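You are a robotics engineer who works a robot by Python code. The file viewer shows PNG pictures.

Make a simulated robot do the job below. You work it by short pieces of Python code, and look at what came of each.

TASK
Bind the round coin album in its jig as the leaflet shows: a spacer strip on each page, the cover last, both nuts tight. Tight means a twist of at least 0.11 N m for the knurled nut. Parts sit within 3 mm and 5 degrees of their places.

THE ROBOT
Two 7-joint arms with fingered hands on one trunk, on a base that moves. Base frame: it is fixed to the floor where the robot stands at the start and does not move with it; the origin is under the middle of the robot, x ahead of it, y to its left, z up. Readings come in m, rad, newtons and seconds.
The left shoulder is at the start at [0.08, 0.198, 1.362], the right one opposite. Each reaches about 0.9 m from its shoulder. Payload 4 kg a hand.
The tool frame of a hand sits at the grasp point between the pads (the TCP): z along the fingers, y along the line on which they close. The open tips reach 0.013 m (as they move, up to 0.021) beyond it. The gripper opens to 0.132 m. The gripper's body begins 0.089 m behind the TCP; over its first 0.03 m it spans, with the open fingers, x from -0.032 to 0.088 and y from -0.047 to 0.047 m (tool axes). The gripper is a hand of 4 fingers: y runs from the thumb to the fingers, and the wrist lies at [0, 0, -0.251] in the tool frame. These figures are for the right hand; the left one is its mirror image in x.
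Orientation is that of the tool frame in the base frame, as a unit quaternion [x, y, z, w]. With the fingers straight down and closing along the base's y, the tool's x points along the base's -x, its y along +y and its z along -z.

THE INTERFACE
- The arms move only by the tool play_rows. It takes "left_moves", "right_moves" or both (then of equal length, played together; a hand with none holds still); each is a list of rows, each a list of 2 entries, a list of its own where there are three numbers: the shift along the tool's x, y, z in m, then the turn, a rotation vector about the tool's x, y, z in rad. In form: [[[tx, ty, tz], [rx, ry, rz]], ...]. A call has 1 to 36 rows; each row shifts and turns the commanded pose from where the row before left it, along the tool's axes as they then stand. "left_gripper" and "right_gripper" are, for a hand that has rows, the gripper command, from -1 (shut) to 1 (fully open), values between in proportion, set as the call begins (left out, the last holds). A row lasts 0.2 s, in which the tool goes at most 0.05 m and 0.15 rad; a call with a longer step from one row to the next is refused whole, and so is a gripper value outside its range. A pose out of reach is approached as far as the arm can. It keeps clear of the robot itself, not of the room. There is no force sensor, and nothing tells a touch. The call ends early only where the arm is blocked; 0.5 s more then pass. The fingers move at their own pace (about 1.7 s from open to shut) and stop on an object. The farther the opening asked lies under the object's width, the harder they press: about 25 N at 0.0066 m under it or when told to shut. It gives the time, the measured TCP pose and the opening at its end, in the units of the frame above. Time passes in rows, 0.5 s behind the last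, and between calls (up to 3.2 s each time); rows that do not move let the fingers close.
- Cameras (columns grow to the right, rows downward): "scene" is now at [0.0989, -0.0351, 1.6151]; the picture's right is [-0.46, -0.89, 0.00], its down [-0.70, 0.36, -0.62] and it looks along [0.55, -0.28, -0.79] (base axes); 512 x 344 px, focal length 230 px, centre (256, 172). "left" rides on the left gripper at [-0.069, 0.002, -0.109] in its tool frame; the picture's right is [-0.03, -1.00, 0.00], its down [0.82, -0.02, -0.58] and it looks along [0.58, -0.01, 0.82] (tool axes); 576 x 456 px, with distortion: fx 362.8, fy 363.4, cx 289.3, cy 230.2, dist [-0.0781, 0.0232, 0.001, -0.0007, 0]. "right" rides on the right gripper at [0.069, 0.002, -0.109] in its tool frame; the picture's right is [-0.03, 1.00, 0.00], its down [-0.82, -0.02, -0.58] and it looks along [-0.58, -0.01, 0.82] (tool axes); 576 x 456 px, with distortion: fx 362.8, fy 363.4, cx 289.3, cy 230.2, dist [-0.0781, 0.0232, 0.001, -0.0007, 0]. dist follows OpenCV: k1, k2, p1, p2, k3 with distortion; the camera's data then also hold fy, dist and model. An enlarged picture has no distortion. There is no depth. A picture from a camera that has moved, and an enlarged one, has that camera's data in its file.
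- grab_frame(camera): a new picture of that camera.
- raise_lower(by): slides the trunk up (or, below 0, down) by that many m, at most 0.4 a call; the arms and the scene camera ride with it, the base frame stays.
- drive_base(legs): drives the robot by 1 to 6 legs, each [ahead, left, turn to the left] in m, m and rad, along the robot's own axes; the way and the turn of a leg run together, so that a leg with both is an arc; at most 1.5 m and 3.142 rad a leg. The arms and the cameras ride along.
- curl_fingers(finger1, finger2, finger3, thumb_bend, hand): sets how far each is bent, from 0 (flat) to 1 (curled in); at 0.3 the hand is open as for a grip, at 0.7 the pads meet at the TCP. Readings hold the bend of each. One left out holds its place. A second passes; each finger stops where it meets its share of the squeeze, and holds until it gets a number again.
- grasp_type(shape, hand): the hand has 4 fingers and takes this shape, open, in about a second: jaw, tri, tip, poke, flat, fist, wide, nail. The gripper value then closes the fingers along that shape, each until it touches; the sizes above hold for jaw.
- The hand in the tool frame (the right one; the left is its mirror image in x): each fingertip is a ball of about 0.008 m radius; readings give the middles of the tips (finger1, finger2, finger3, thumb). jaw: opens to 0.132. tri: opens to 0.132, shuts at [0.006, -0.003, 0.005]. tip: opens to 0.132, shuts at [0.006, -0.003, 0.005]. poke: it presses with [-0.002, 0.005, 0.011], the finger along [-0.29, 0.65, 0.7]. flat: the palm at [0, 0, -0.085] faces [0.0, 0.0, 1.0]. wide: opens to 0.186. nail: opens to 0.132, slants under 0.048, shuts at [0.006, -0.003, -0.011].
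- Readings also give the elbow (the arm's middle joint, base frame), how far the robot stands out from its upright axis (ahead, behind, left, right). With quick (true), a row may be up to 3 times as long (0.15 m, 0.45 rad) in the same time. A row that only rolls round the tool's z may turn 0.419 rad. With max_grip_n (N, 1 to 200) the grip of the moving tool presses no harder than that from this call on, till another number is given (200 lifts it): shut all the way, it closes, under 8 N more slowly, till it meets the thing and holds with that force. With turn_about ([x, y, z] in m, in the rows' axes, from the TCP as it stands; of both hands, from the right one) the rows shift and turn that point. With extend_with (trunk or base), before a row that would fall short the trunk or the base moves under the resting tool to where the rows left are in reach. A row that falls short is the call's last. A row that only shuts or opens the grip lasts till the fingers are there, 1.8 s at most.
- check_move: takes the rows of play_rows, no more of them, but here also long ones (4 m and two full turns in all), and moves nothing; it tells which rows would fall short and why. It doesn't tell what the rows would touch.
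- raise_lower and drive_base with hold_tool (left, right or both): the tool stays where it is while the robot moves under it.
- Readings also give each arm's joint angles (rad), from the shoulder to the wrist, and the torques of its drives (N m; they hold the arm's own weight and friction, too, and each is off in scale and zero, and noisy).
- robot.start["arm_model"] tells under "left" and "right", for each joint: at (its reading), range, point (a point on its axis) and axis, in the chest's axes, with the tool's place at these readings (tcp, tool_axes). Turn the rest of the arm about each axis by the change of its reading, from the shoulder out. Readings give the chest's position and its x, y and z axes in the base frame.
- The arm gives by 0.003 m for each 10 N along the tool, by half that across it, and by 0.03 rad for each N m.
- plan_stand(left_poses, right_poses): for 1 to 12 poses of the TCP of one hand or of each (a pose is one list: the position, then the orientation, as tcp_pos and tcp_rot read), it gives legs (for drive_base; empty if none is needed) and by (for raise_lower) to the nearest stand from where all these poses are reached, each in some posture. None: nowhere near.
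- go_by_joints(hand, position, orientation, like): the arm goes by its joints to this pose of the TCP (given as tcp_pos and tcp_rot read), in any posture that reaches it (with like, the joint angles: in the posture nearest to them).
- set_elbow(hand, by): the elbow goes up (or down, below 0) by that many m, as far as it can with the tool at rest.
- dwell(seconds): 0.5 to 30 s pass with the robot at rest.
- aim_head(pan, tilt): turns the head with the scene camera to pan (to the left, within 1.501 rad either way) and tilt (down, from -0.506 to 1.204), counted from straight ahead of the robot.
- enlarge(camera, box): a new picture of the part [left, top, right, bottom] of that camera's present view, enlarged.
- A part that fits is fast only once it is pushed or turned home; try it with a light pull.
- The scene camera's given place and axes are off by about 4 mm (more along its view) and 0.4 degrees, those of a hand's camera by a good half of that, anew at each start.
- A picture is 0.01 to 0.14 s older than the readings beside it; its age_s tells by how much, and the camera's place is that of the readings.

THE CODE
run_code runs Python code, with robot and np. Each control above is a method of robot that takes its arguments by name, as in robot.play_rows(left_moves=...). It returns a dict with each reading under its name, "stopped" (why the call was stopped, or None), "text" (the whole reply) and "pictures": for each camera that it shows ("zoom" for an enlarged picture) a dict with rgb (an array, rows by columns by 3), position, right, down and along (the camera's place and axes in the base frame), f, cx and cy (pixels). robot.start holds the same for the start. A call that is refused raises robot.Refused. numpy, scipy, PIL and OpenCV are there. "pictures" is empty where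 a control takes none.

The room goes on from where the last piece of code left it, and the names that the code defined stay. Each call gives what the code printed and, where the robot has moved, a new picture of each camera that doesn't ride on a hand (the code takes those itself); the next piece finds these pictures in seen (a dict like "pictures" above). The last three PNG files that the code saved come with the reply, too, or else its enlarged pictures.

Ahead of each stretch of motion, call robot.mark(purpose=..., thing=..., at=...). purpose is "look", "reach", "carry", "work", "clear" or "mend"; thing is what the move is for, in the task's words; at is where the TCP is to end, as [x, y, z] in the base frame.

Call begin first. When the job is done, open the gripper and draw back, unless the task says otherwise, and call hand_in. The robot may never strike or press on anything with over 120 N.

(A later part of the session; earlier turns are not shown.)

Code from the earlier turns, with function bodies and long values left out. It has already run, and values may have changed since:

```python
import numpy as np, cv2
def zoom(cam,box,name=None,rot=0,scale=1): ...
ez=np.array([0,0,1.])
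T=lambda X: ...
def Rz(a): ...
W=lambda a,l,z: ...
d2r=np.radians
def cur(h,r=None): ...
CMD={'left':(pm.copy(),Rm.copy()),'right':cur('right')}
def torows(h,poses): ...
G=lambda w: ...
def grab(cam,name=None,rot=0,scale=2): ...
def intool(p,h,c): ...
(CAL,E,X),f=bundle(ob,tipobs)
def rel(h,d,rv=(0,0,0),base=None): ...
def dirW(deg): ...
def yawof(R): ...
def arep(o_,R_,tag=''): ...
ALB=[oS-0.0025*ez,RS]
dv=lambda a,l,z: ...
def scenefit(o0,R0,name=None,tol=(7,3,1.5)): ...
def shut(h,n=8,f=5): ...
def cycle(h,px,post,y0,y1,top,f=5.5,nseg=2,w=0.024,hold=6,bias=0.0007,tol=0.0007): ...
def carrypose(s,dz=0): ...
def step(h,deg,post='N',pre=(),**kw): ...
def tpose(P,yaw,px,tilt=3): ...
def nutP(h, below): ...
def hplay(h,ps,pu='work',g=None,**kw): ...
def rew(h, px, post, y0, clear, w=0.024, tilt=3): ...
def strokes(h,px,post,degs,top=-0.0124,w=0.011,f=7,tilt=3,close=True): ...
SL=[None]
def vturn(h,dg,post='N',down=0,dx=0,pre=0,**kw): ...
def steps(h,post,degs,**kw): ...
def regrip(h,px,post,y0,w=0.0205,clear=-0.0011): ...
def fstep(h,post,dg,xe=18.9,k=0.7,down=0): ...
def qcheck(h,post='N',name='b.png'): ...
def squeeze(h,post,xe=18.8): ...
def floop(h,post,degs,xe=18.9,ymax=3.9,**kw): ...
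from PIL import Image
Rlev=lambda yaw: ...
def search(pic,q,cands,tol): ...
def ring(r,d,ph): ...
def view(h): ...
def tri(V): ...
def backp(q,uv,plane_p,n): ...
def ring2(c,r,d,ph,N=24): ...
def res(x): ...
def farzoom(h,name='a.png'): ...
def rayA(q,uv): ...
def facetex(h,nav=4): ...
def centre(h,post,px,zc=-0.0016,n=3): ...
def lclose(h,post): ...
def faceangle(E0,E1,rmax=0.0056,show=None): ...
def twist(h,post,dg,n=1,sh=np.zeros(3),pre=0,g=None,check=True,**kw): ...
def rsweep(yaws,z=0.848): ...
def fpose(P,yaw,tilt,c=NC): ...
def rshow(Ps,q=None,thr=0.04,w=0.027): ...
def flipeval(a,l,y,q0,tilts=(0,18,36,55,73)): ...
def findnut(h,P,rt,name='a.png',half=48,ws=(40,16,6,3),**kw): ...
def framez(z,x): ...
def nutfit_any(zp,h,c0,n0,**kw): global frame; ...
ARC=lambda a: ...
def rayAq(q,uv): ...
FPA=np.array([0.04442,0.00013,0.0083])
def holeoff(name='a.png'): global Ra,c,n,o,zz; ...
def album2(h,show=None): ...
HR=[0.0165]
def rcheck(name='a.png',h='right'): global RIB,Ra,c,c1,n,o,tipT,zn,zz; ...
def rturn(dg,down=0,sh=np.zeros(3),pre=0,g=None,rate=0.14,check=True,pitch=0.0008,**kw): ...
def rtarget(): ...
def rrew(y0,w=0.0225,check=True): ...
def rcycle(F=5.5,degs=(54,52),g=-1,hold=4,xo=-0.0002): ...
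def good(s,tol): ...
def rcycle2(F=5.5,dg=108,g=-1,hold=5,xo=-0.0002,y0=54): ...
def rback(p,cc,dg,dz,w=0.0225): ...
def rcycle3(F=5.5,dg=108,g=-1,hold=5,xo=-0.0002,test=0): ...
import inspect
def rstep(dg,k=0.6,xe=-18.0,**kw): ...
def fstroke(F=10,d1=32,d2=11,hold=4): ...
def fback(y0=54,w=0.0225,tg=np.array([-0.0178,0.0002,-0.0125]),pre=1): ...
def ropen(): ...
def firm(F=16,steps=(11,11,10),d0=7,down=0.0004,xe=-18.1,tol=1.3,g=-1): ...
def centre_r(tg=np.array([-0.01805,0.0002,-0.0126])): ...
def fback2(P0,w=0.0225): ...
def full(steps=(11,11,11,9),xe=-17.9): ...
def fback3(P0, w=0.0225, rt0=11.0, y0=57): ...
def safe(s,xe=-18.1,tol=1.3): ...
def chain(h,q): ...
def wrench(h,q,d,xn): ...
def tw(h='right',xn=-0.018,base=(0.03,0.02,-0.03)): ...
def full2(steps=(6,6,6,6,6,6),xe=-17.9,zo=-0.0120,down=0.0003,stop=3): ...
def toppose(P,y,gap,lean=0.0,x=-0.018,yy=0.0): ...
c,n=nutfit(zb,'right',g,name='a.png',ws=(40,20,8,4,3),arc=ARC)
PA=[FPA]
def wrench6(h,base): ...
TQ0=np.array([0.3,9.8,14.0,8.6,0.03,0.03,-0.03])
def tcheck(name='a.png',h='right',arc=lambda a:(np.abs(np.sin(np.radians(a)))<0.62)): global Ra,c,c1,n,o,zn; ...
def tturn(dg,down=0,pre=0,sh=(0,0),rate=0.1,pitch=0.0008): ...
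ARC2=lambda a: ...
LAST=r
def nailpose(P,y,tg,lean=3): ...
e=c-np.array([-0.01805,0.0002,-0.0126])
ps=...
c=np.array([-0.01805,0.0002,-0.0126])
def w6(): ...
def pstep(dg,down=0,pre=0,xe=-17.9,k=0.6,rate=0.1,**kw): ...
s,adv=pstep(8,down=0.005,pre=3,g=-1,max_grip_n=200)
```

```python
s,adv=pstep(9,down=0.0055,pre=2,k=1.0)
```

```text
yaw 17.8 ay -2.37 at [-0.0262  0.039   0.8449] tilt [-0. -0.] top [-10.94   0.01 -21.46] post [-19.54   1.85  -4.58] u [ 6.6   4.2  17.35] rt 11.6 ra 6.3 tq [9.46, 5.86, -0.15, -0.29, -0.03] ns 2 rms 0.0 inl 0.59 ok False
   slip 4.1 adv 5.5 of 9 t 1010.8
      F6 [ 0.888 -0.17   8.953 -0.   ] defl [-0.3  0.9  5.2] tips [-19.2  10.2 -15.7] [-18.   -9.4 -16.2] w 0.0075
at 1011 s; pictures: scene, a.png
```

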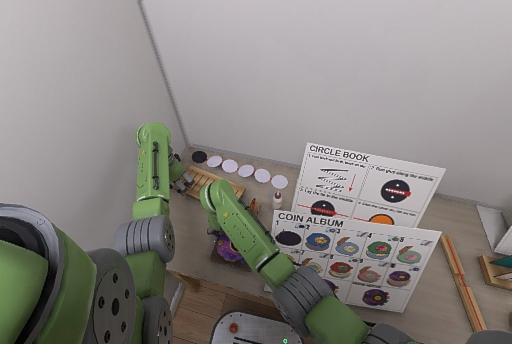

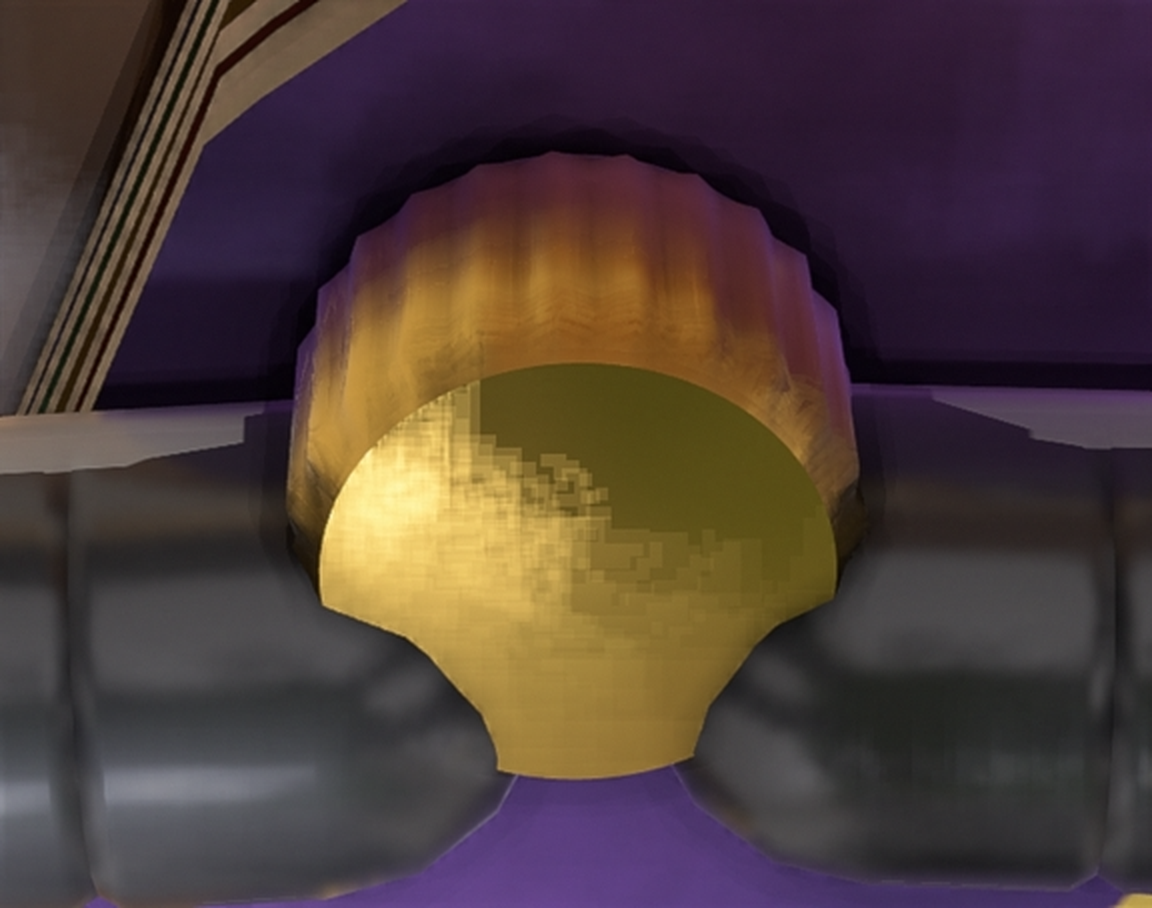

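```python
C,Rc=CMD['right'];up=ez+0.25*dirW(47)
hplay('right',[(C+0.003*up,Rc),(C+0.008*up,Rc),(C+0.0125*up,Rc)],'mend',G(0.026),max_grip_n=200)
ALB[0]=W(-0.0215,0.041,0.847);ALB[1]=Rlev(-2.5);HR[0]=0.0111;c=np.array([-0.016,0,-0.011]);s=rcheck();zoom('scene',[205,215,275,275],'s.png',0,2);w6()
```

```text
yaw 17.8 ay -3.72 at [-0.0232  0.0356  0.8406] tilt [0. 0.] top [-11.56   5.6  -19.69] post [-23.36   6.7    5.27] u [ 9.32  4.69 25.58] rt 13.4 ra 6.8 tq [13.36, 8.42, -0.05, -0.07, -0.06] ns 2 rms 0.0 inl 0.08 ok False
      F6 [ 0.351  0.062  0.726 -0.029] defl [-1.9 -1.  -1.6] tips [-18.   22.1 -11. ] [-17.9 -22.3 -10.8] w 0.0251
at 1013 s; pictures: scene, a.png, s.png
```

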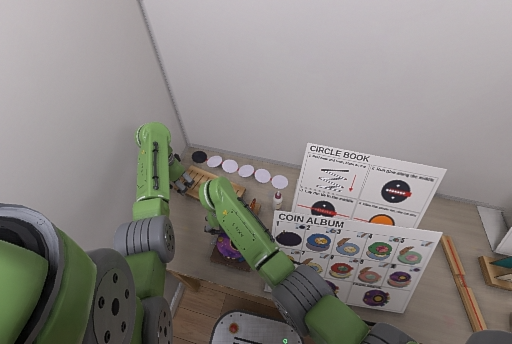

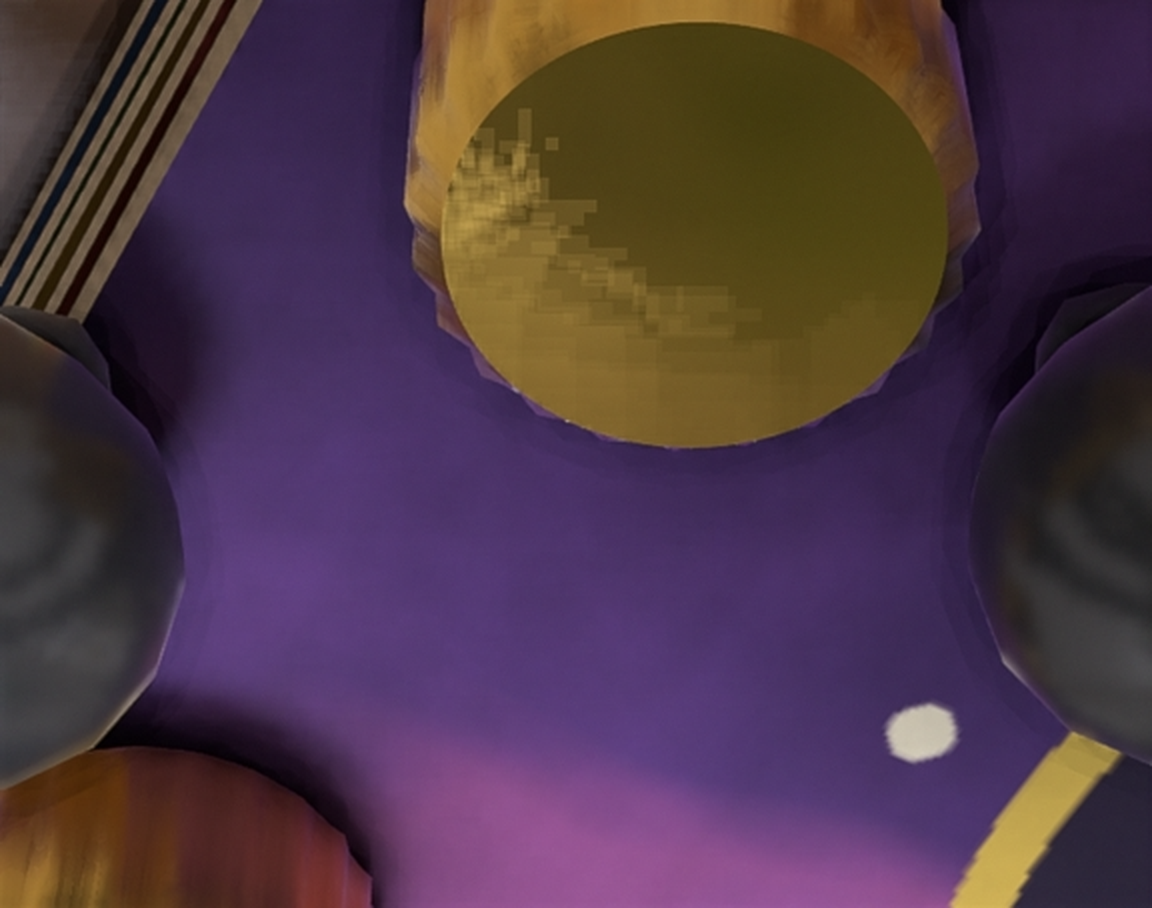

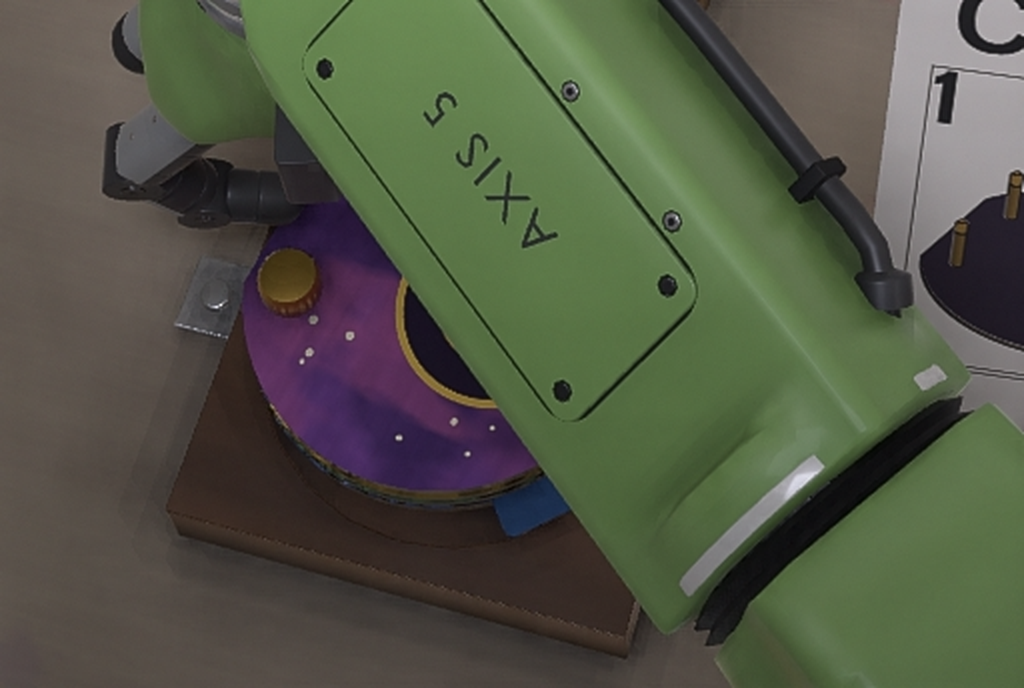

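```python
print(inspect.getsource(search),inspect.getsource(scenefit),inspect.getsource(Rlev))
p=grab('right');Image.fromarray(np.asarray(p['rgb']).astype(np.uint8)).resize((1152,912),Image.LANCZOS).save('a.png')
```

```text
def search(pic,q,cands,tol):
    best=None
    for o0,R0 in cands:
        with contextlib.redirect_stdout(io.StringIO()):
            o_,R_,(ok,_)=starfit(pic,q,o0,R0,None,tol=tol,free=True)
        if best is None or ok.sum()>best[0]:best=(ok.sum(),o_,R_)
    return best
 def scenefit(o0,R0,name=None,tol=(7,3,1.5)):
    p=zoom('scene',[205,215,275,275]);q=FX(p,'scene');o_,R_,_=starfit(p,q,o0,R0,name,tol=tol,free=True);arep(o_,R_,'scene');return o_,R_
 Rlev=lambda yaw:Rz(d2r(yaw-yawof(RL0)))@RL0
at 1013 s; pictures: a.png
```

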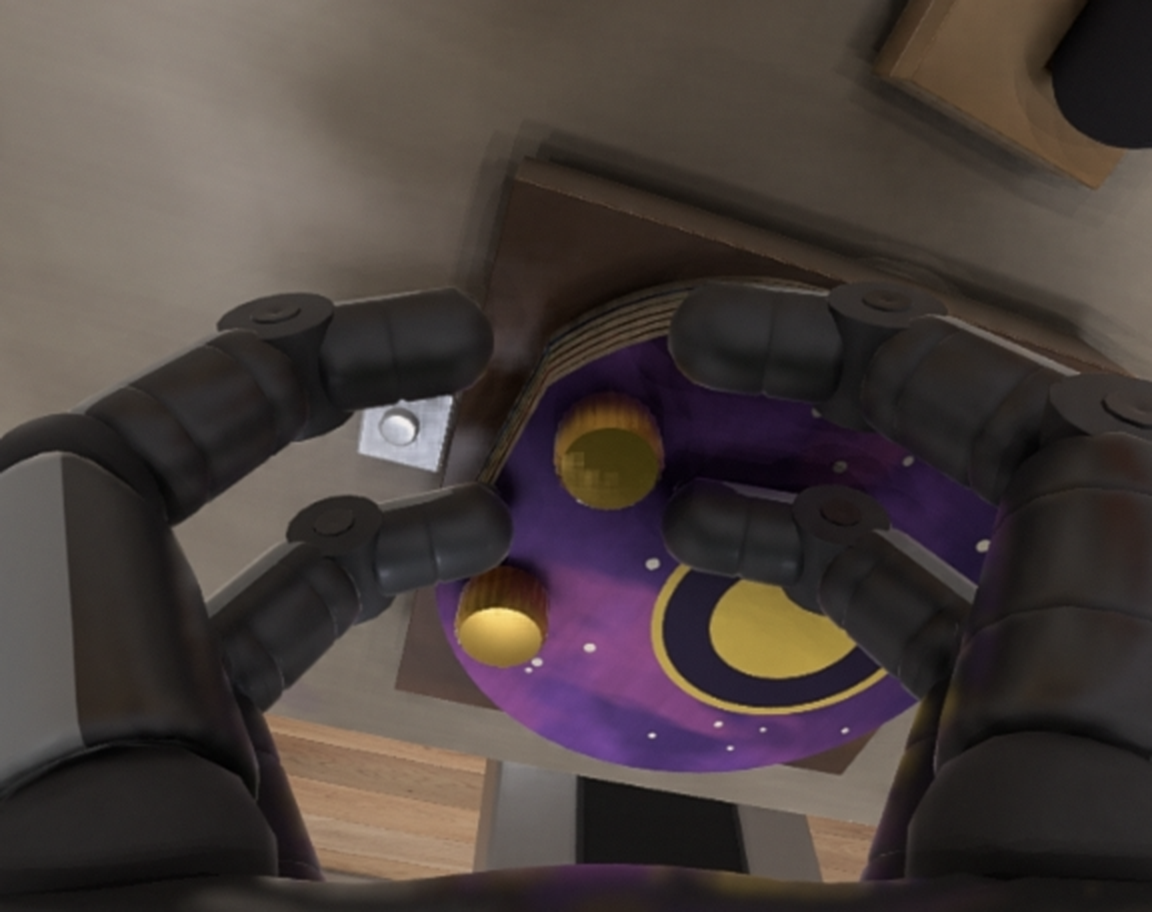

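```python
pic=grab('right');q=intool(pic,'right',CAL['right']);t_,R_=cur('right')
cands=[(R_.T@(W(a,l,0.849)-t_),R_.T@Rlev(y)) for a in np.arange(-0.016,-0.003,0.003) for l in (0.04,0.044,0.048,0.052) for y in (-9,-6,-3,0)]
b=search(pic,q,cands,(10,5,3));print(b[0]);ALB[:]=[t_+R_@b[1],R_@b[2]];arep(ALB[0],ALB[1],'hand')
o,Ra,ns,rms=album2('right','b.png');arep(ALB[0],ALB[1],'hand2');print(ns,rms,np.round((o+Ra@np.r_[FPA[:2],0.011])*1e3,2))
o_,R2=scenefit(ALB[0]+np.array([-0.003,0,0.005]),ALB[1],'s.png')
```

```text
12
hand near post base [-0.0064  0.0497  0.8483] centre [0.0067 0.006  0.8485] yaw -12.1 n (a,l) deg [0.24 0.39]
hand2 near post base [-0.0065  0.0497  0.8482] centre [0.0067 0.006  0.8485] yaw -12.05 n (a,l) deg [0.25 0.44]
11 0.20622206623408304 [ -4.84   4.12 -12.17]
stars 5 rms 0.07 corr mm [0.4 0.7 1.7] deg [ 0.19 -0.06 -0.34]
scene near post base [-0.0092  0.0495  0.8549] centre [0.0037 0.0057 0.8551] yaw -12.39 n (a,l) deg [0.15 0.26]
at 1013 s; pictures: b.png, s.png
```

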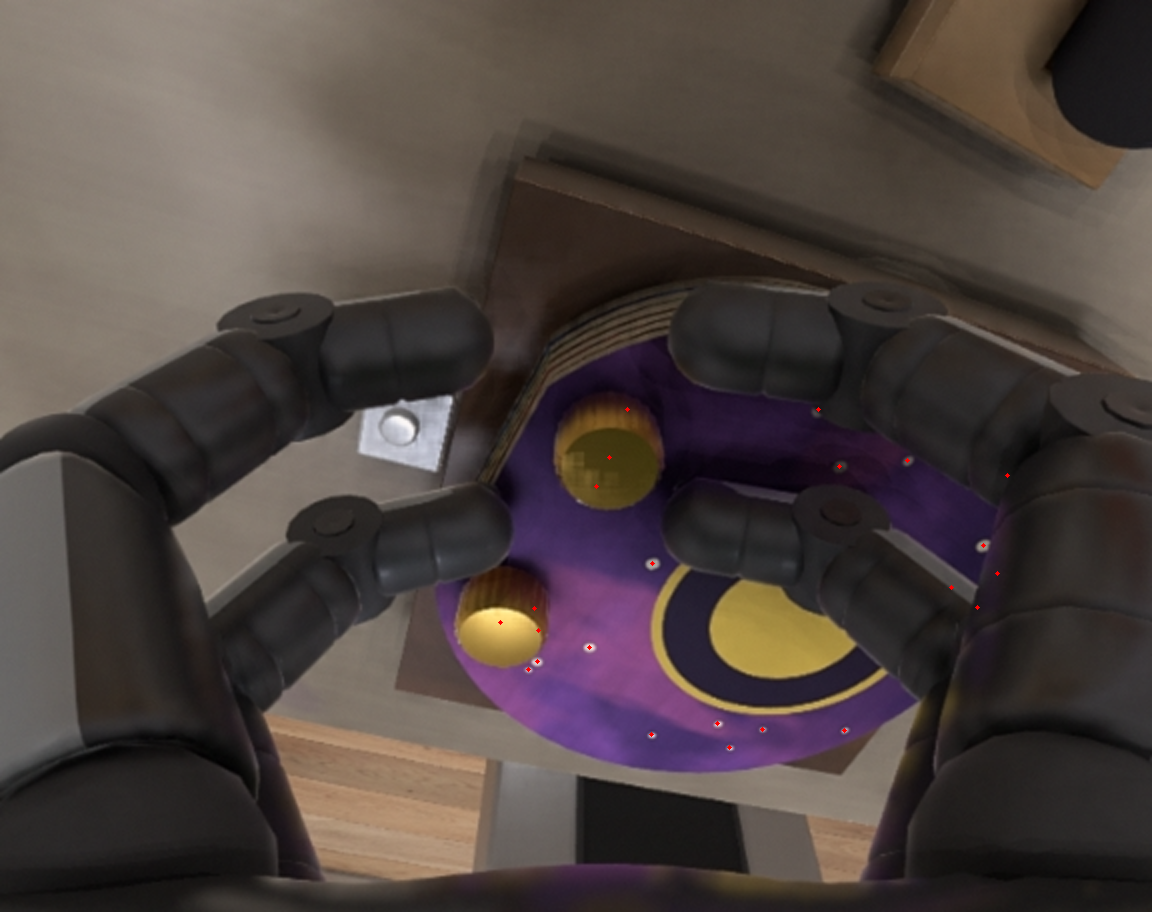

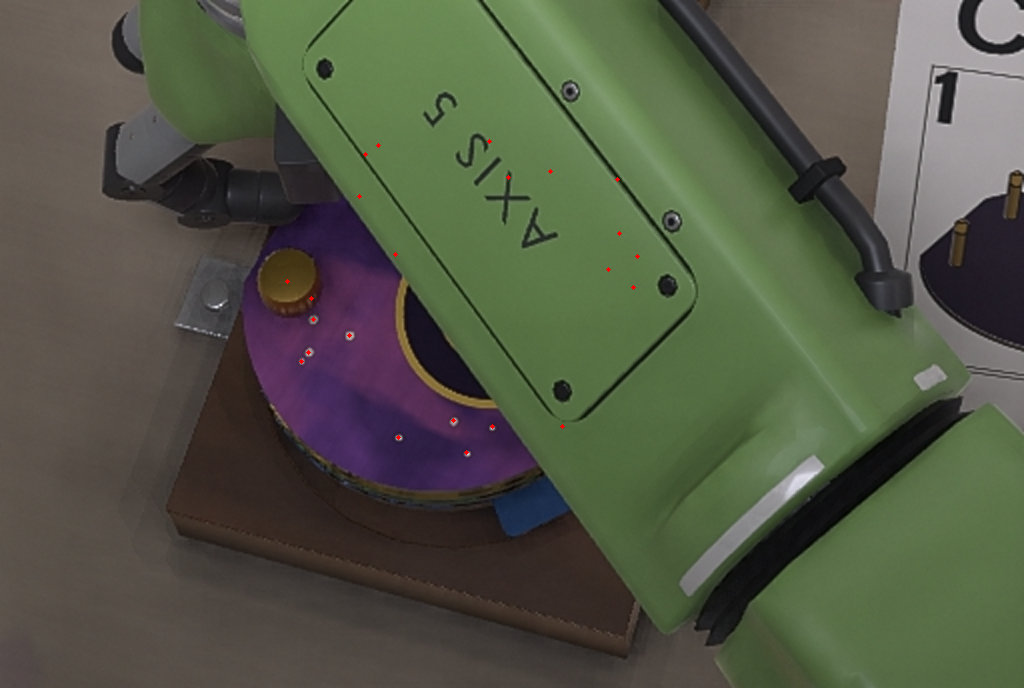

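```python
ct=o+Ra@np.r_[FPA[:2],0]+Ra@np.array([-0.0005,-0.0006,0.0111]);C,Rc=CMD['right'];Pc=C+Rc@ct;y0=yawof(Rc);tg=np.array([-0.01795,0.0002,-0.0122])
ps=[]
for k in range(1,5):
    f=k/4;fy=min(1,1.8*f);loc=np.array([ct[0]+(tg[0]-ct[0])*f,ct[1]+(tg[1]-ct[1])*fy,ct[2]+(tg[2]-ct[2])*f+0.001*(k<4)]);ps.append(nailpose(Pc,y0+(45-y0)*f,loc))
hplay('right',ps,'mend',G(0.024));c=tg.copy();s=rcheck()
```

```text
yaw 45.0 ay -12.22 at [-0.006   0.0491  0.8495] tilt [0.07 0.28] top [-17.04   1.18 -12.28] post [-17.58   1.44  -1.25] u [-0.24 -0.08 11.04] rt 2.4 ra 5.1 tq [14.02, 8.89, 0.02, 0.01, -0.03] ns 13 rms 0.16 inl 0.9 ok True
at 1014 s; pictures: scene, a.png
```

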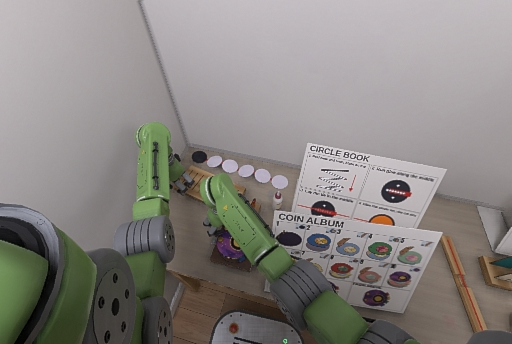

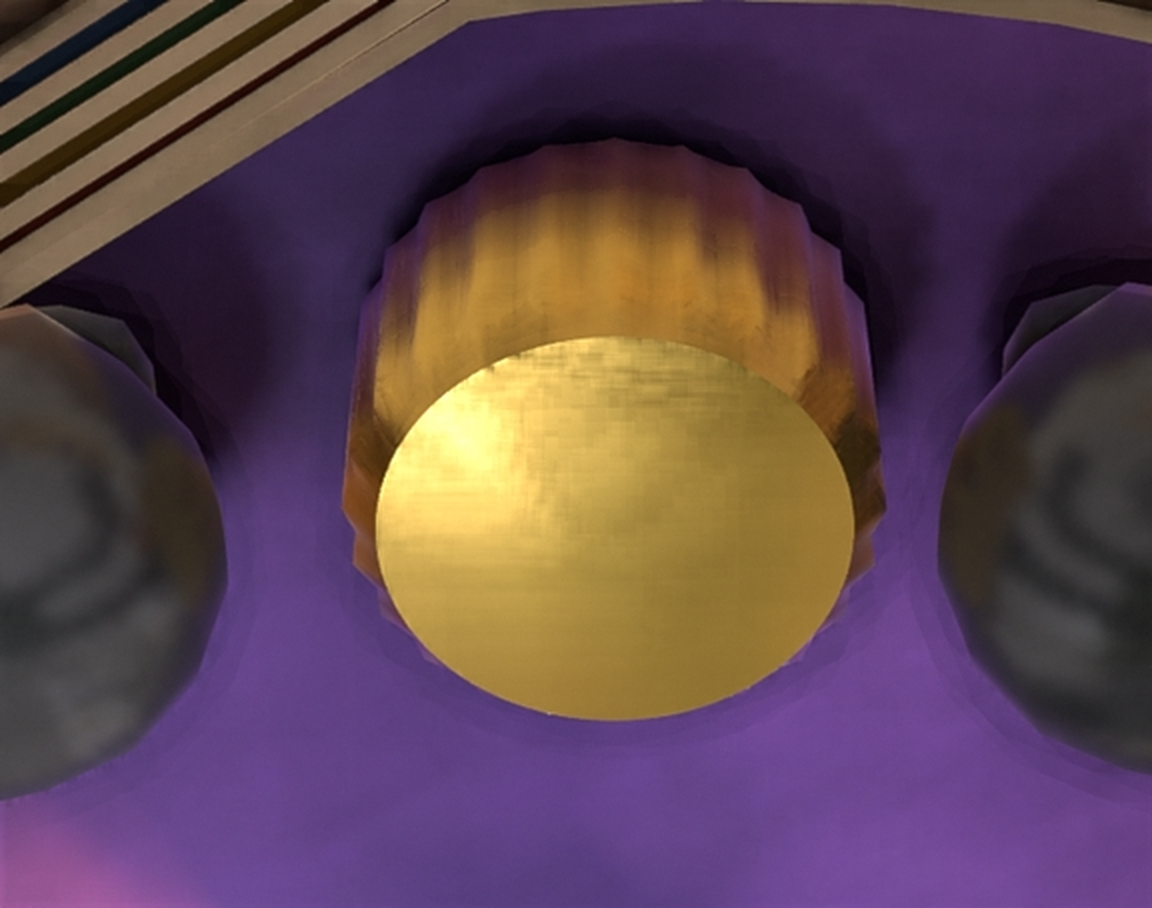

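```python
CEN=np.array([0.0222,-0.040,0])
def albstate():
    yaw=yawof(ALB[1]);nw=T(ALB[0]);Rr=Rz(d2r(yaw));cen=np.array(nw)+Rr@CEN;far=np.array(nw)+Rr@np.array([0.0444,0,0]);print('   centre',np.round(cen,4),'far',np.round(far,4),'yaw',round(yaw,2));return cen,far,yaw
def drag(frac,yt=-2.0,post='F',down=0,N=4,cen_t=np.array([-0.0013,0.0002,0])):
    cen,far,yaw=albstate();loc=np.array([0.0222 if post=='F' else -0.0222,0.040,0]);now=cen+Rz(d2r(yaw))@loc;tgt=cen_t+Rz(d2r(yt))@loc;d=(tgt-now)*frac;dy=(yt-yaw)*frac
    C,Rc=CMD['right'];cc=C+Rc@c;D=dv(d[0],d[1],0)
    ps=[(cc+Rz(d2r(dy)*k/N)@(C-cc)+D*k/N-down*ez*(k==N),Rz(d2r(dy)*k/N)@Rc) for k in range(1,N+1)]
    hplay('right',ps,'mend');ALB[0]=ALB[0]+(cc+Rz(d2r(dy))@(ALB[0]-cc)+D-ALB[0]);ALB[1]=Rz(d2r(dy))@ALB[1];s=rcheck();albstate();return s
p=rel('right',[0.0013,0.0008,0.0002]);hplay('right',[p]*6,'mend',-1,max_grip_n=5.5);s=rcheck()
if s['ok'] and abs(s['top'][0]+18.2)<1.3:
    s=drag(0.5)
    if s['ok'] and abs(s['top'][0]+18.0)<1.8:s=drag(1.0,down=0.001)
zoom('scene',[205,215,275,275],'s.png',0,2)
```

```text
yaw 44.8 ay -12.11 at [-0.0072  0.0509  0.8497] tilt [-0.2   0.11] top [-17.81  -0.13 -12.64] post [-18.33   0.1   -1.59] u [-0.18 -0.08 11.07] rt 2.2 ra 5.3 tq [13.73, 9.03, 0.11, -0.05, -0.02] ns 12 rms 0.27 inl 0.98 ok True
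   centre [0.0062 0.0071 0.8497] far [0.0363 0.0416 0.8497] yaw -12.11
yaw 49.9 ay -9.23 at [-0.0134  0.0461  0.8485] tilt [-0.86 -0.87] top [-17.46  -0.17 -13.06] post [-17.63   0.04  -1.95] u [-0.22 -0.18 11.11] rt 4.3 ra 5.2 tq [12.92, 8.09, 0.13, 0.29, -0.04] ns 11 rms 0.23 inl 0.91 ok True
   centre [0.0021 0.0031 0.8485] far [0.0304 0.039  0.8485] yaw -9.23
   centre [0.0021 0.0031 0.8485] far [0.0304 0.039  0.8485] yaw -9.23
yaw 57.0 ay -1.91 at [-0.0224  0.042   0.8493] tilt [ 0.09 -0.69] top [-17.77   0.03 -12.82] post [-17.98   0.1   -1.85] u [-0.27 -0.22 10.97] rt 3.1 ra 4.2 tq [13.76, 8.57, 0.26, 0.24, -0.04] ns 11 rms 0.18 inl 0.77 ok True
   centre [-0.0015  0.0013  0.8493] far [0.022  0.0405 0.8493] yaw -1.91
at 1018 s; pictures: scene, a.png, s.png
```

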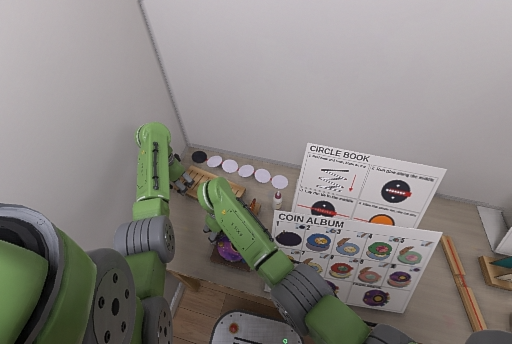

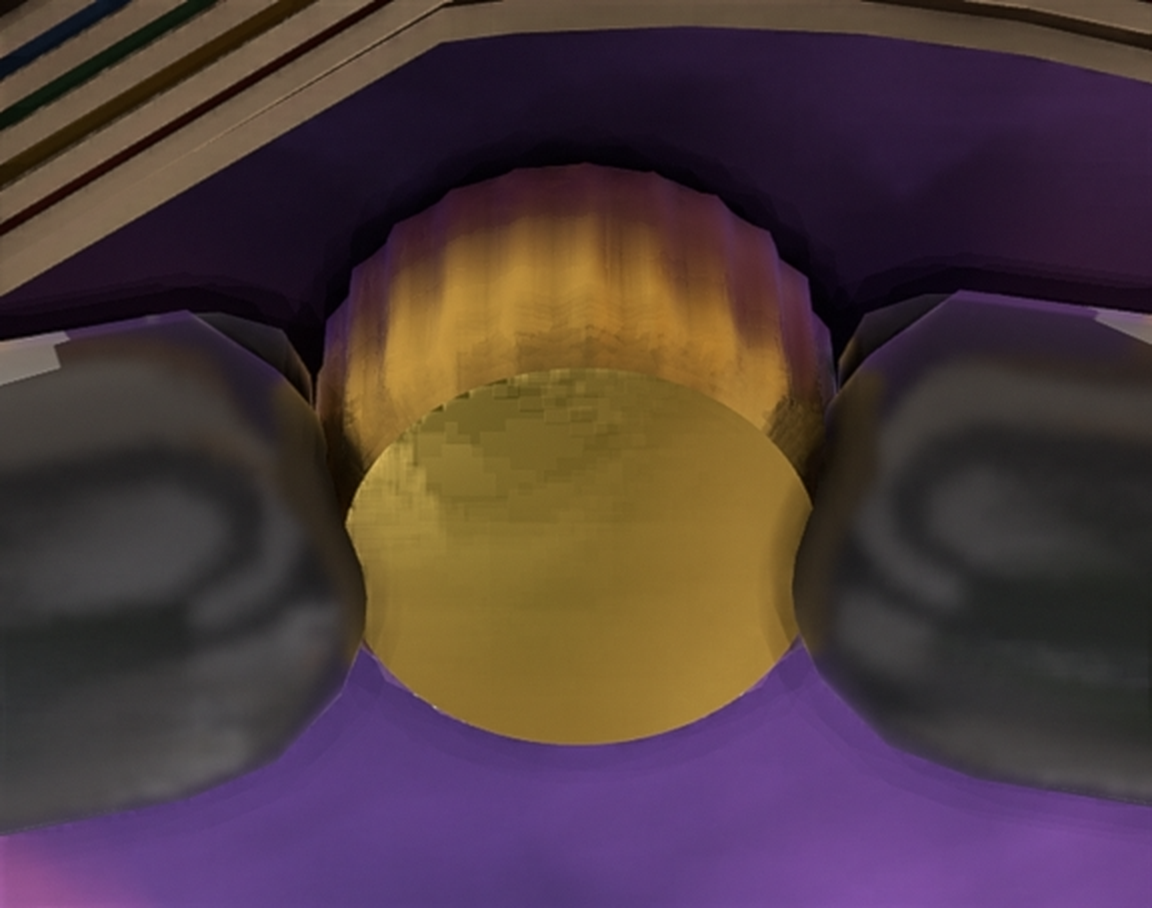

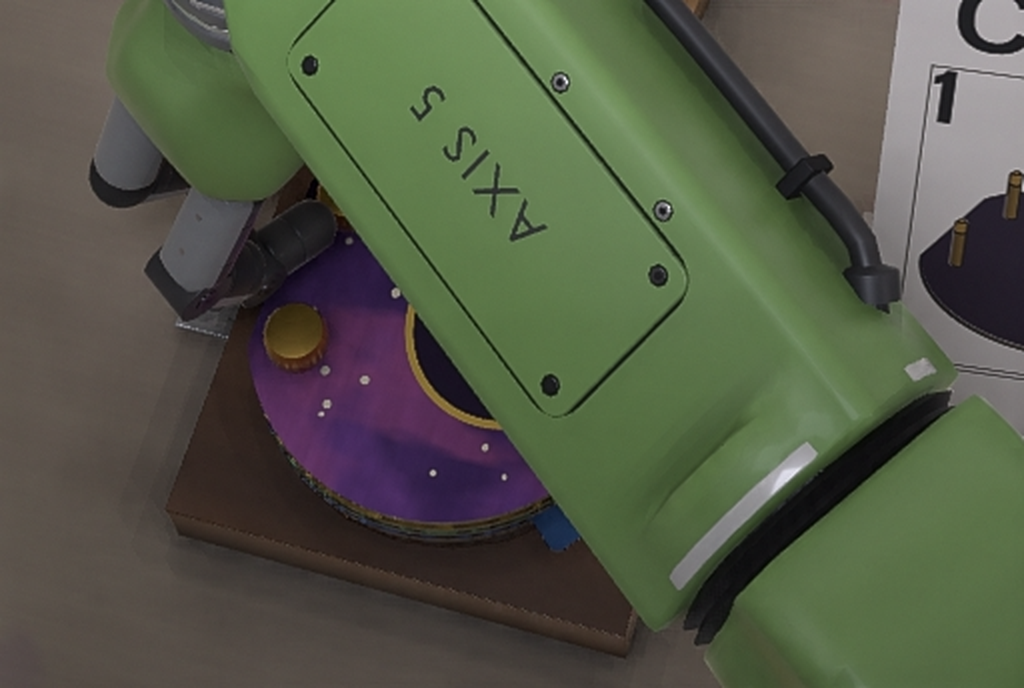

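```python
C,Rc=CMD['right'];D=dv(0.0001,-0.0014,0)
hplay('right',[(C+D,Rc),(C+D-0.001*ez,Rc),(C+D-0.002*ez,Rc)],'mend');s=rcheck();albstate();w6()
```

```text
yaw 56.9 ay -1.81 at [-0.0224  0.0408  0.8468] tilt [0.09 0.24] top [-17.69  -0.24 -12.47] post [-18.06  -0.07  -1.54] u [-0.26 -0.23 10.93] rt 3.6 ra 4.8 tq [13.09, 8.14, -0.07, -0.02, -0.02] ns 13 rms 0.29 inl 0.8 ok True
   centre [-0.0015  0.0002  0.8468] far [0.022  0.0394 0.8468] yaw -1.81
      F6 [-0.083  0.426  1.212  0.019] defl [-0.9 -1.  -0. ] tips [-17.8  14.  -10.7] [-16.9 -14.9 -11.2] w 0.0048
at 1019 s; pictures: scene, a.png
```

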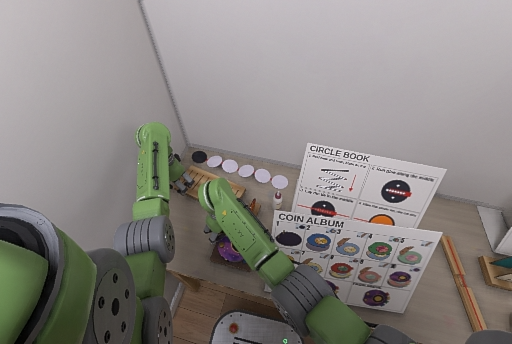

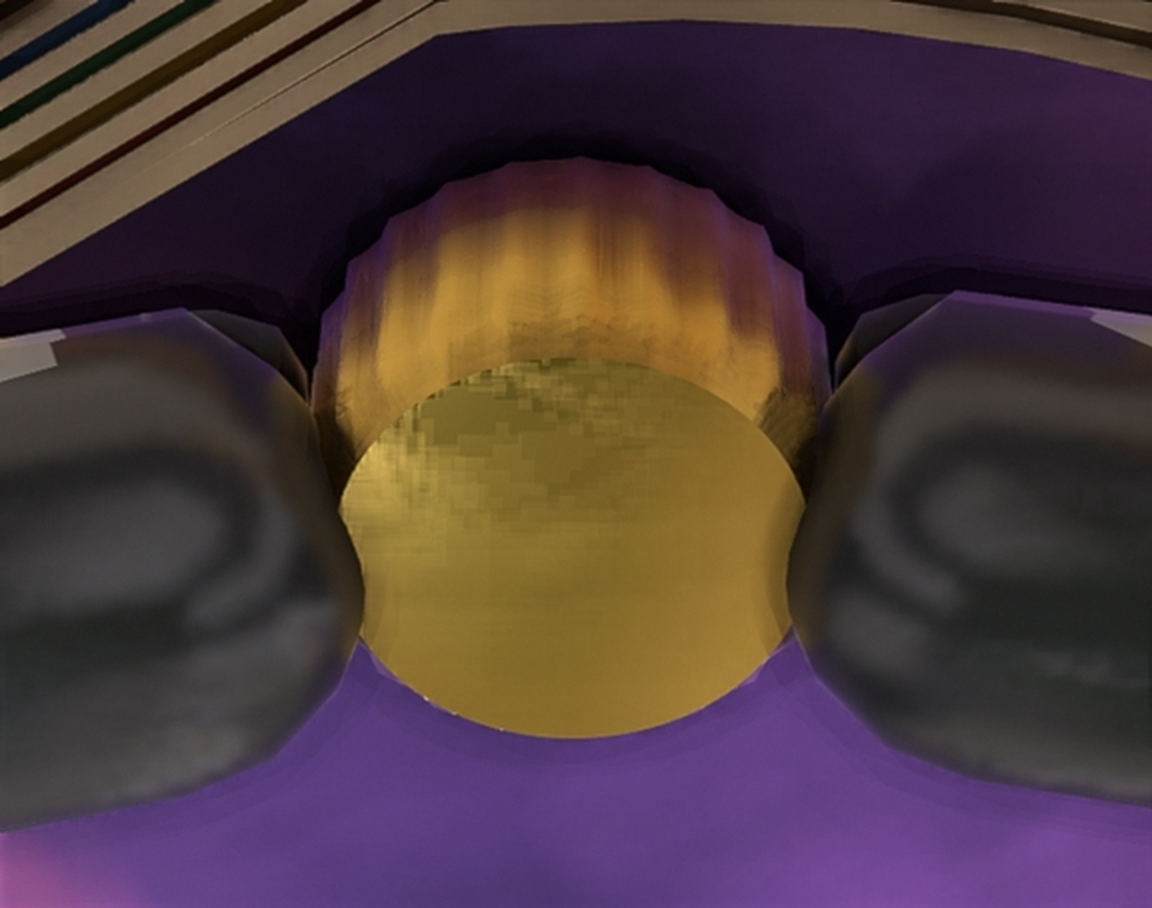

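```python
def final(steps=(11,11,11),xe=-18.15,first=dict(g=-1,max_grip_n=200,pre=2,down=0.0006),stop=3):
    tot=0;tq=[];st_=0
    for i,dg in enumerate(steps):
        s,adv=rstep(dg,xe=xe,k=0.7,rate=0.2,**(first if i==0 else {}));tot+=adv;tq.append(round(float(tw()),3));st_=st_+1 if adv<2 else 0
        if not safe(s,xe,1.25):print('CHANGE');break
        if st_>=stop:break
    s=ropen();print('total',round(tot,1),tq);albstate();return s,tot,tq
s,tot,tq=final((11,11,11,9))
```

```text
yaw 46.2 ay -2.81 at [-0.021   0.043   0.8475] tilt [-0.27  0.19] top [-16.75  -0.13 -13.96] post [-17.16   0.2   -2.99] u [-0.32 -0.08 10.98] rt 9.6 ra 5.5 tq [14.86, 9.67, -0.01, -0.26, 0.05] ns 10 rms 0.21 inl 0.82 ok True
   slip (mod 15) 9.0 adv (mod 15) 0.7 of 11 t 1019.8
      wrench [ 1.799 -0.068  0.079] tips [-17.3  13.4 -11.5] [-18.5 -13.9 -11.4] w 0.0036
CHANGE
yaw 46.2 ay -2.44 at [-0.0217  0.0416  0.8472] tilt [0.13 0.82] top [-17.93   0.4  -13.67] post [-18.36   0.68  -2.89] u [-0.35 -0.19 10.79] rt 8.1 ra 4.4 tq [13.41, 8.68, 0.01, -0.02, -0.03] ns 12 rms 0.28 inl 0.88 ok True
total 0.7 [0.079]
   centre [-0.0013  0.0007  0.8472] far [0.0226 0.0397 0.8472] yaw -2.44
at 1021 s; pictures: scene, a.png
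```

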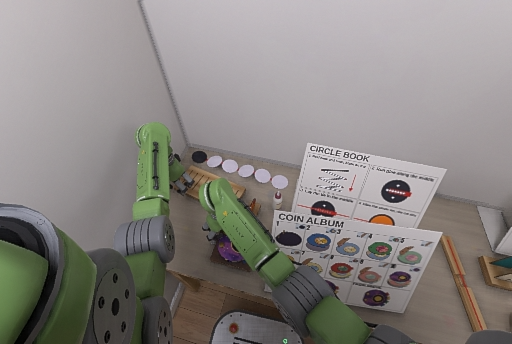

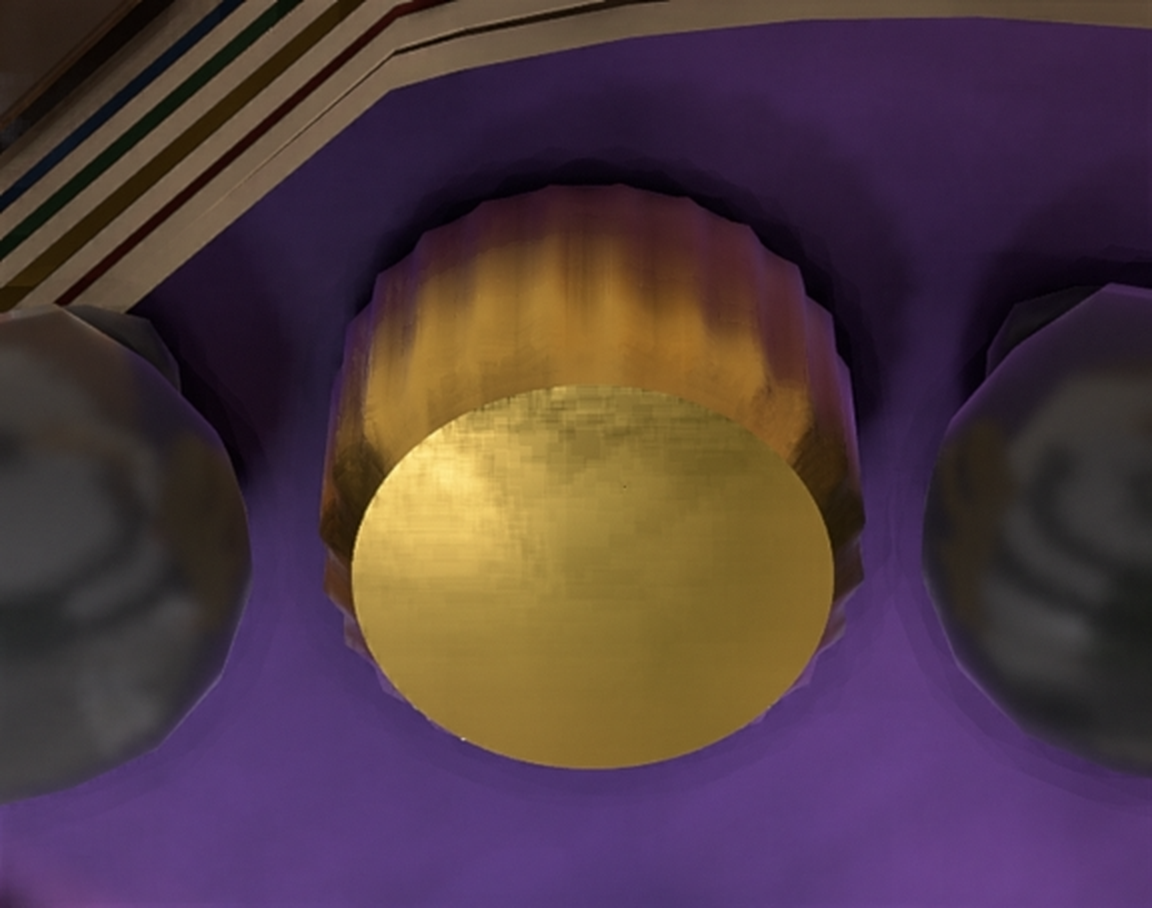

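```python
p=rel('right',[0.0006,0.0,-0.0007]);hplay('right',[p]*3,'reach',-1,max_grip_n=12);s=rcheck()
if safe(s,-18.3,1.0):s,tot,tq=final((10,10,10),first=dict(g=-1,max_grip_n=200,pre=3,down=0.0003),stop=4)
else:s=ropen()
```

```text
yaw 46.2 ay -1.96 at [-0.0219  0.0418  0.847 ] tilt [0.09 0.46] top [-17.75   0.18 -13.52] post [-18.21   0.44  -2.57] u [-0.32 -0.13 10.96] rt 7.3 ra 4.1 tq [14.28, 9.19, 0.01, -0.01, -0.02] ns 11 rms 0.24 inl 0.81 ok True
yaw 36.6 ay -3.91 at [-0.0211  0.0419  0.8477] tilt [-0.03  0.26] top [-18.11   0.27 -13.79] post [-18.23   0.59  -3.03] u [-0.51 -0.21 10.75] rt 2.4 ra 6.8 tq [14.09, 9.13, 0.52, 0.29, 0.15] ns 7 rms 0.17 inl 0.91 ok True
   slip (mod 15) 4.9 adv (mod 15) 2.7 of 10 t 1024.2
      wrench [-0.148 -2.11   0.142] tips [-18.6  13.6 -10.6] [-17.1 -14.3 -11.1] w 0.0029
yaw 26.8 ay -4.17 at [-0.0205  0.0427  0.8485] tilt [0.08 0.32] top [-18.34   0.43 -13.66] post [-18.42   0.61  -2.88] u [-0.56 -0.22 10.76] rt 14.7 ra 13.7 tq [13.55, 8.71, 0.56, 0.38, 0.22] ns 9 rms 0.33 inl 0.96 ok True
   slip (mod 15) 2.7 adv (mod 15) 6.9 of 10 t 1024.8
      wrench [-0.743 -2.143  0.212] tips [-18.6  13.6 -10.6] [-17.1 -14.3 -11.1] w 0.0029
yaw 16.4 ay -3.76 at [-0.0213  0.0423  0.8476] tilt [0.17 0.54] top [-18.7    0.51 -13.4 ] post [-18.98   0.76  -2.39] u [-0.41 -0.04 11.01] rt 4.1 ra 13.9 tq [13.68, 8.64, 0.7, 0.21, 0.15] ns 9 rms 0.28 inl 0.93 ok True
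   slip (mod 15) -4.4 adv (mod 15) 0.2 of 10 t 1025.5
      wrench [-0.435 -3.201  0.122] tips [-17.7  14.   -9.7] [-17.8 -14.  -10.8] w 0.0026
yaw 16.1 ay -3.34 at [-0.0204  0.0421  0.8475] tilt [0.04 0.38] top [-17.83   1.55 -14.02] post [-18.17   1.72  -3.08] u [-0.29 -0.07 10.94] rt 3.2 ra 13.7 tq [13.04, 8.54, -0.07, -0.04, -0.03] ns 11 rms 0.34 inl 0.94 ok True
total 9.8 [0.142, 0.212, 0.122]
   centre [-0.0006  0.0009  0.8475] far [0.0239 0.0395 0.8475] yaw -3.34
at 1027 s; pictures: scene, a.png
```

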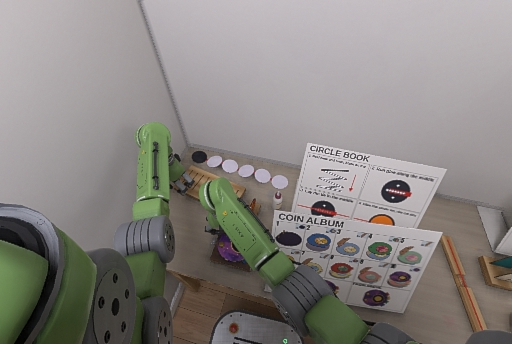

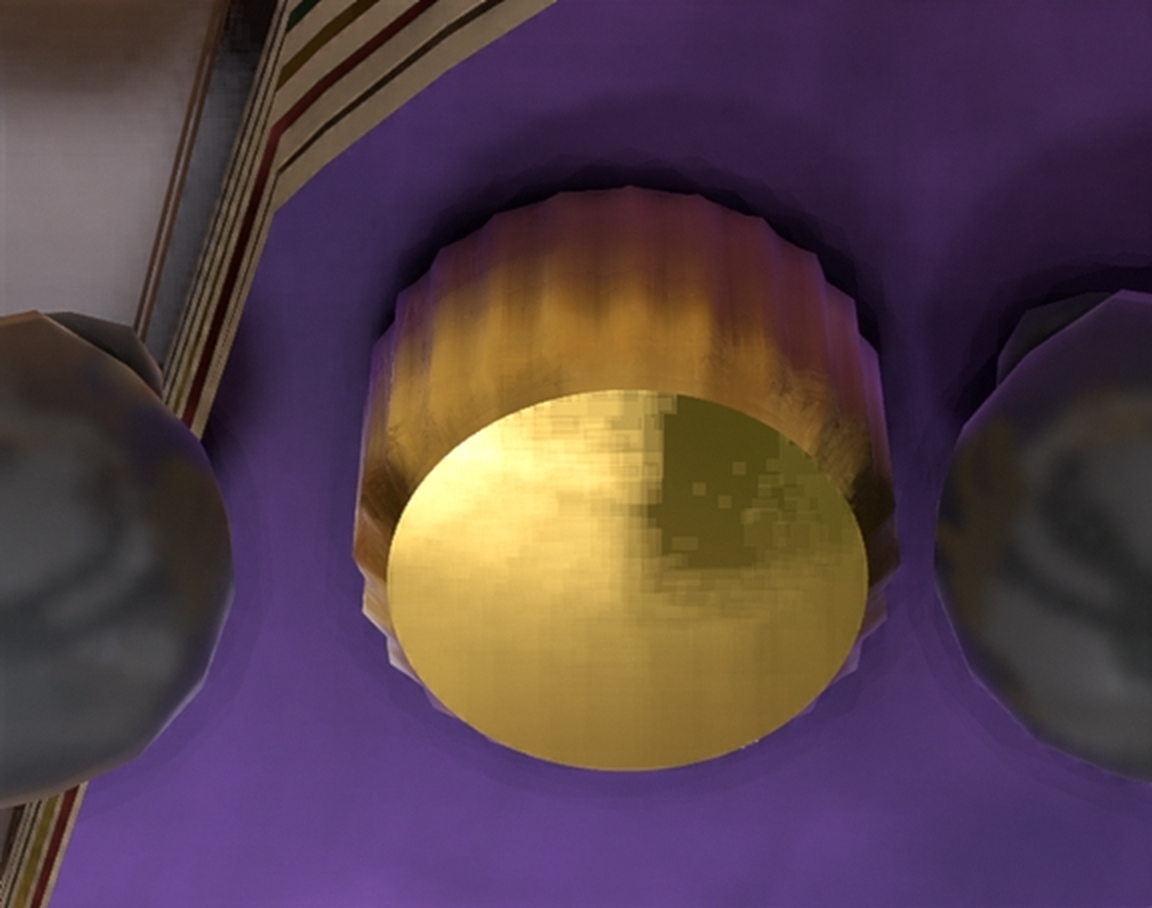

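```python
C,Rc=CMD['right'];Pc2=C+Rc@c;ct1=o+Ra@np.array([0,0,0.0111]);Pc1=C+Rc@ct1;print(T(Pc2),T(Pc1))
y0=yawof(Rc);yE=-197
tgo=np.array([-0.01805,0.0002,-0.0124]);hi=np.array([-0.018,0,0.003])
ps=[nailpose(Pc2,y0,[c[0],0.0005,-0.006]),nailpose(Pc2,y0-6,hi)]
N=13
for k in range(1,N+1):
    f=k/N;ps.append(nailpose(Pc2+(Pc1-Pc2)*min(1,f*1.15)+0.003*np.sin(np.pi*f)*ez,y0-6+(yE-y0+6)*f,hi))
PS1=ps
q=rshow(ps[::2]+[nailpose(Pc1,yE,tgo),nailpose(Pc1,yE-36,tgo)],thr=0.05)
chk=robot.check_move(right_moves=torows('right',ps+[nailpose(Pc1,yE,tgo),nailpose(Pc1,yE-36,tgo)]));print(chk['text'][:800])
```

```text
[0.022  0.0383 0.8591] [-0.0221  0.0407  0.8594]
[0.0393 0.0438 0.8541] [-0.88  0.16  0.63  0.91  2.42  2.05 -1.62] {'jig': 0.013, 'coin': 0.033} 0.051
[0.0358 0.0367 0.8638] [-0.88  0.15  0.64  0.96  2.36  2.13 -1.28] {'jig': 0.02, 'coin': 0.045} 0.051
[0.0244 0.028  0.8651] [-0.89  0.13  0.61  1.02  2.3   2.22 -0.76] {'jig': 0.019} 0.051
[0.0088 0.0226 0.866 ] [-0.91  0.13  0.57  1.09  2.26  2.3  -0.25] {'jig': 0.015} 0.05
[-0.0088  0.0223  0.8662] [-0.93  0.13  0.52  1.16  2.23  2.38  0.28] {'jig': 0.015} 0.05
[-0.0253  0.0272  0.8657] [-0.95  0.15  0.45  1.24  2.23  2.42  0.84] {'jig': 0.019} 0.05
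[-0.0381  0.036   0.8647] [-0.97  0.18  0.36  1.31  2.25  2.42  1.42] {'jig': 0.022} 0.05
[-0.0391  0.0459  0.8633] [-0.97  0.22  0.27  1.36  2.29  2.39  2.01] {'jig': 0.02} 0.05
[-0.04    0.0459  0.8479] [-0.98  0.23  0.23  1.35  2.35  2.31  2.06] {'jig': 0.013} 0.05
[-0.0335  0.0555  0.8479] [-0.98  0.28  0.17  1.38  2.38  2.26  2.72] {'table': 0.049, 'jig': 0.005} 0.05
every row is in reach
right fingertips at the last pose, as now bent (base frame): [[0.596, 0.028, 0.86], [0.608, -0.006, 0.858], [0.57, -0.018, 0.857], [0.56, 0.016, 0.86]]
at 1027 s; pictures: scene
```

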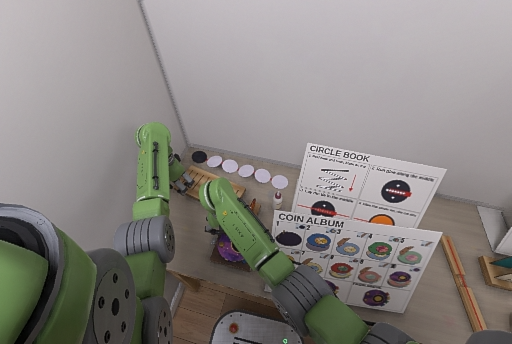

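```python
r=hplay('right',PS1,'reach',quick=True);print(r['right_joint angles'],r['right_joint torques'],r['right_elbow'])
FPA2=FPA.copy();FPA=np.array([0,0,FPA[2]]);PA[0]=FPA
s=tcheck(arc=ARC);albstate()
p=grab('right');Image.fromarray(np.asarray(p['rgb']).astype(np.uint8)).resize((1152,912),Image.LANCZOS).save('b.png')
```

```text
[-0.97, 0.22, 0.278, 1.342, 2.327, 2.342, 2.039] [0.97, 8.64, 11.95, 8.59, 0.14, 0.09, -0.03] [0.3482, -0.2039, 1.0739]
yaw 162.8 ay -4.07 at [-0.0231  0.0427  0.8479] tilt [ 0.44 -0.32] top [-17.92   0.13   4.15] u [ 1.14 -0.34 10.51] rt 1.0 amp 0.089 ra 14.2 ns 14 inl 1.0
    tq [0.97, 8.64, 11.95, 8.59, 0.14, 0.09, -0.03] wrench [ 0.143 -0.058  2.274 -0.   ] defl [-0.1 -1.4  0.2] tips [-17.3  19.7 -10.8] [-17.8 -19.  -11.4] t 1030.0
   centre [-0.0038  0.0012  0.8479] far [0.0212 0.0395 0.8479] yaw -4.07
at 1030 s; pictures: scene, a.png, b.png
```

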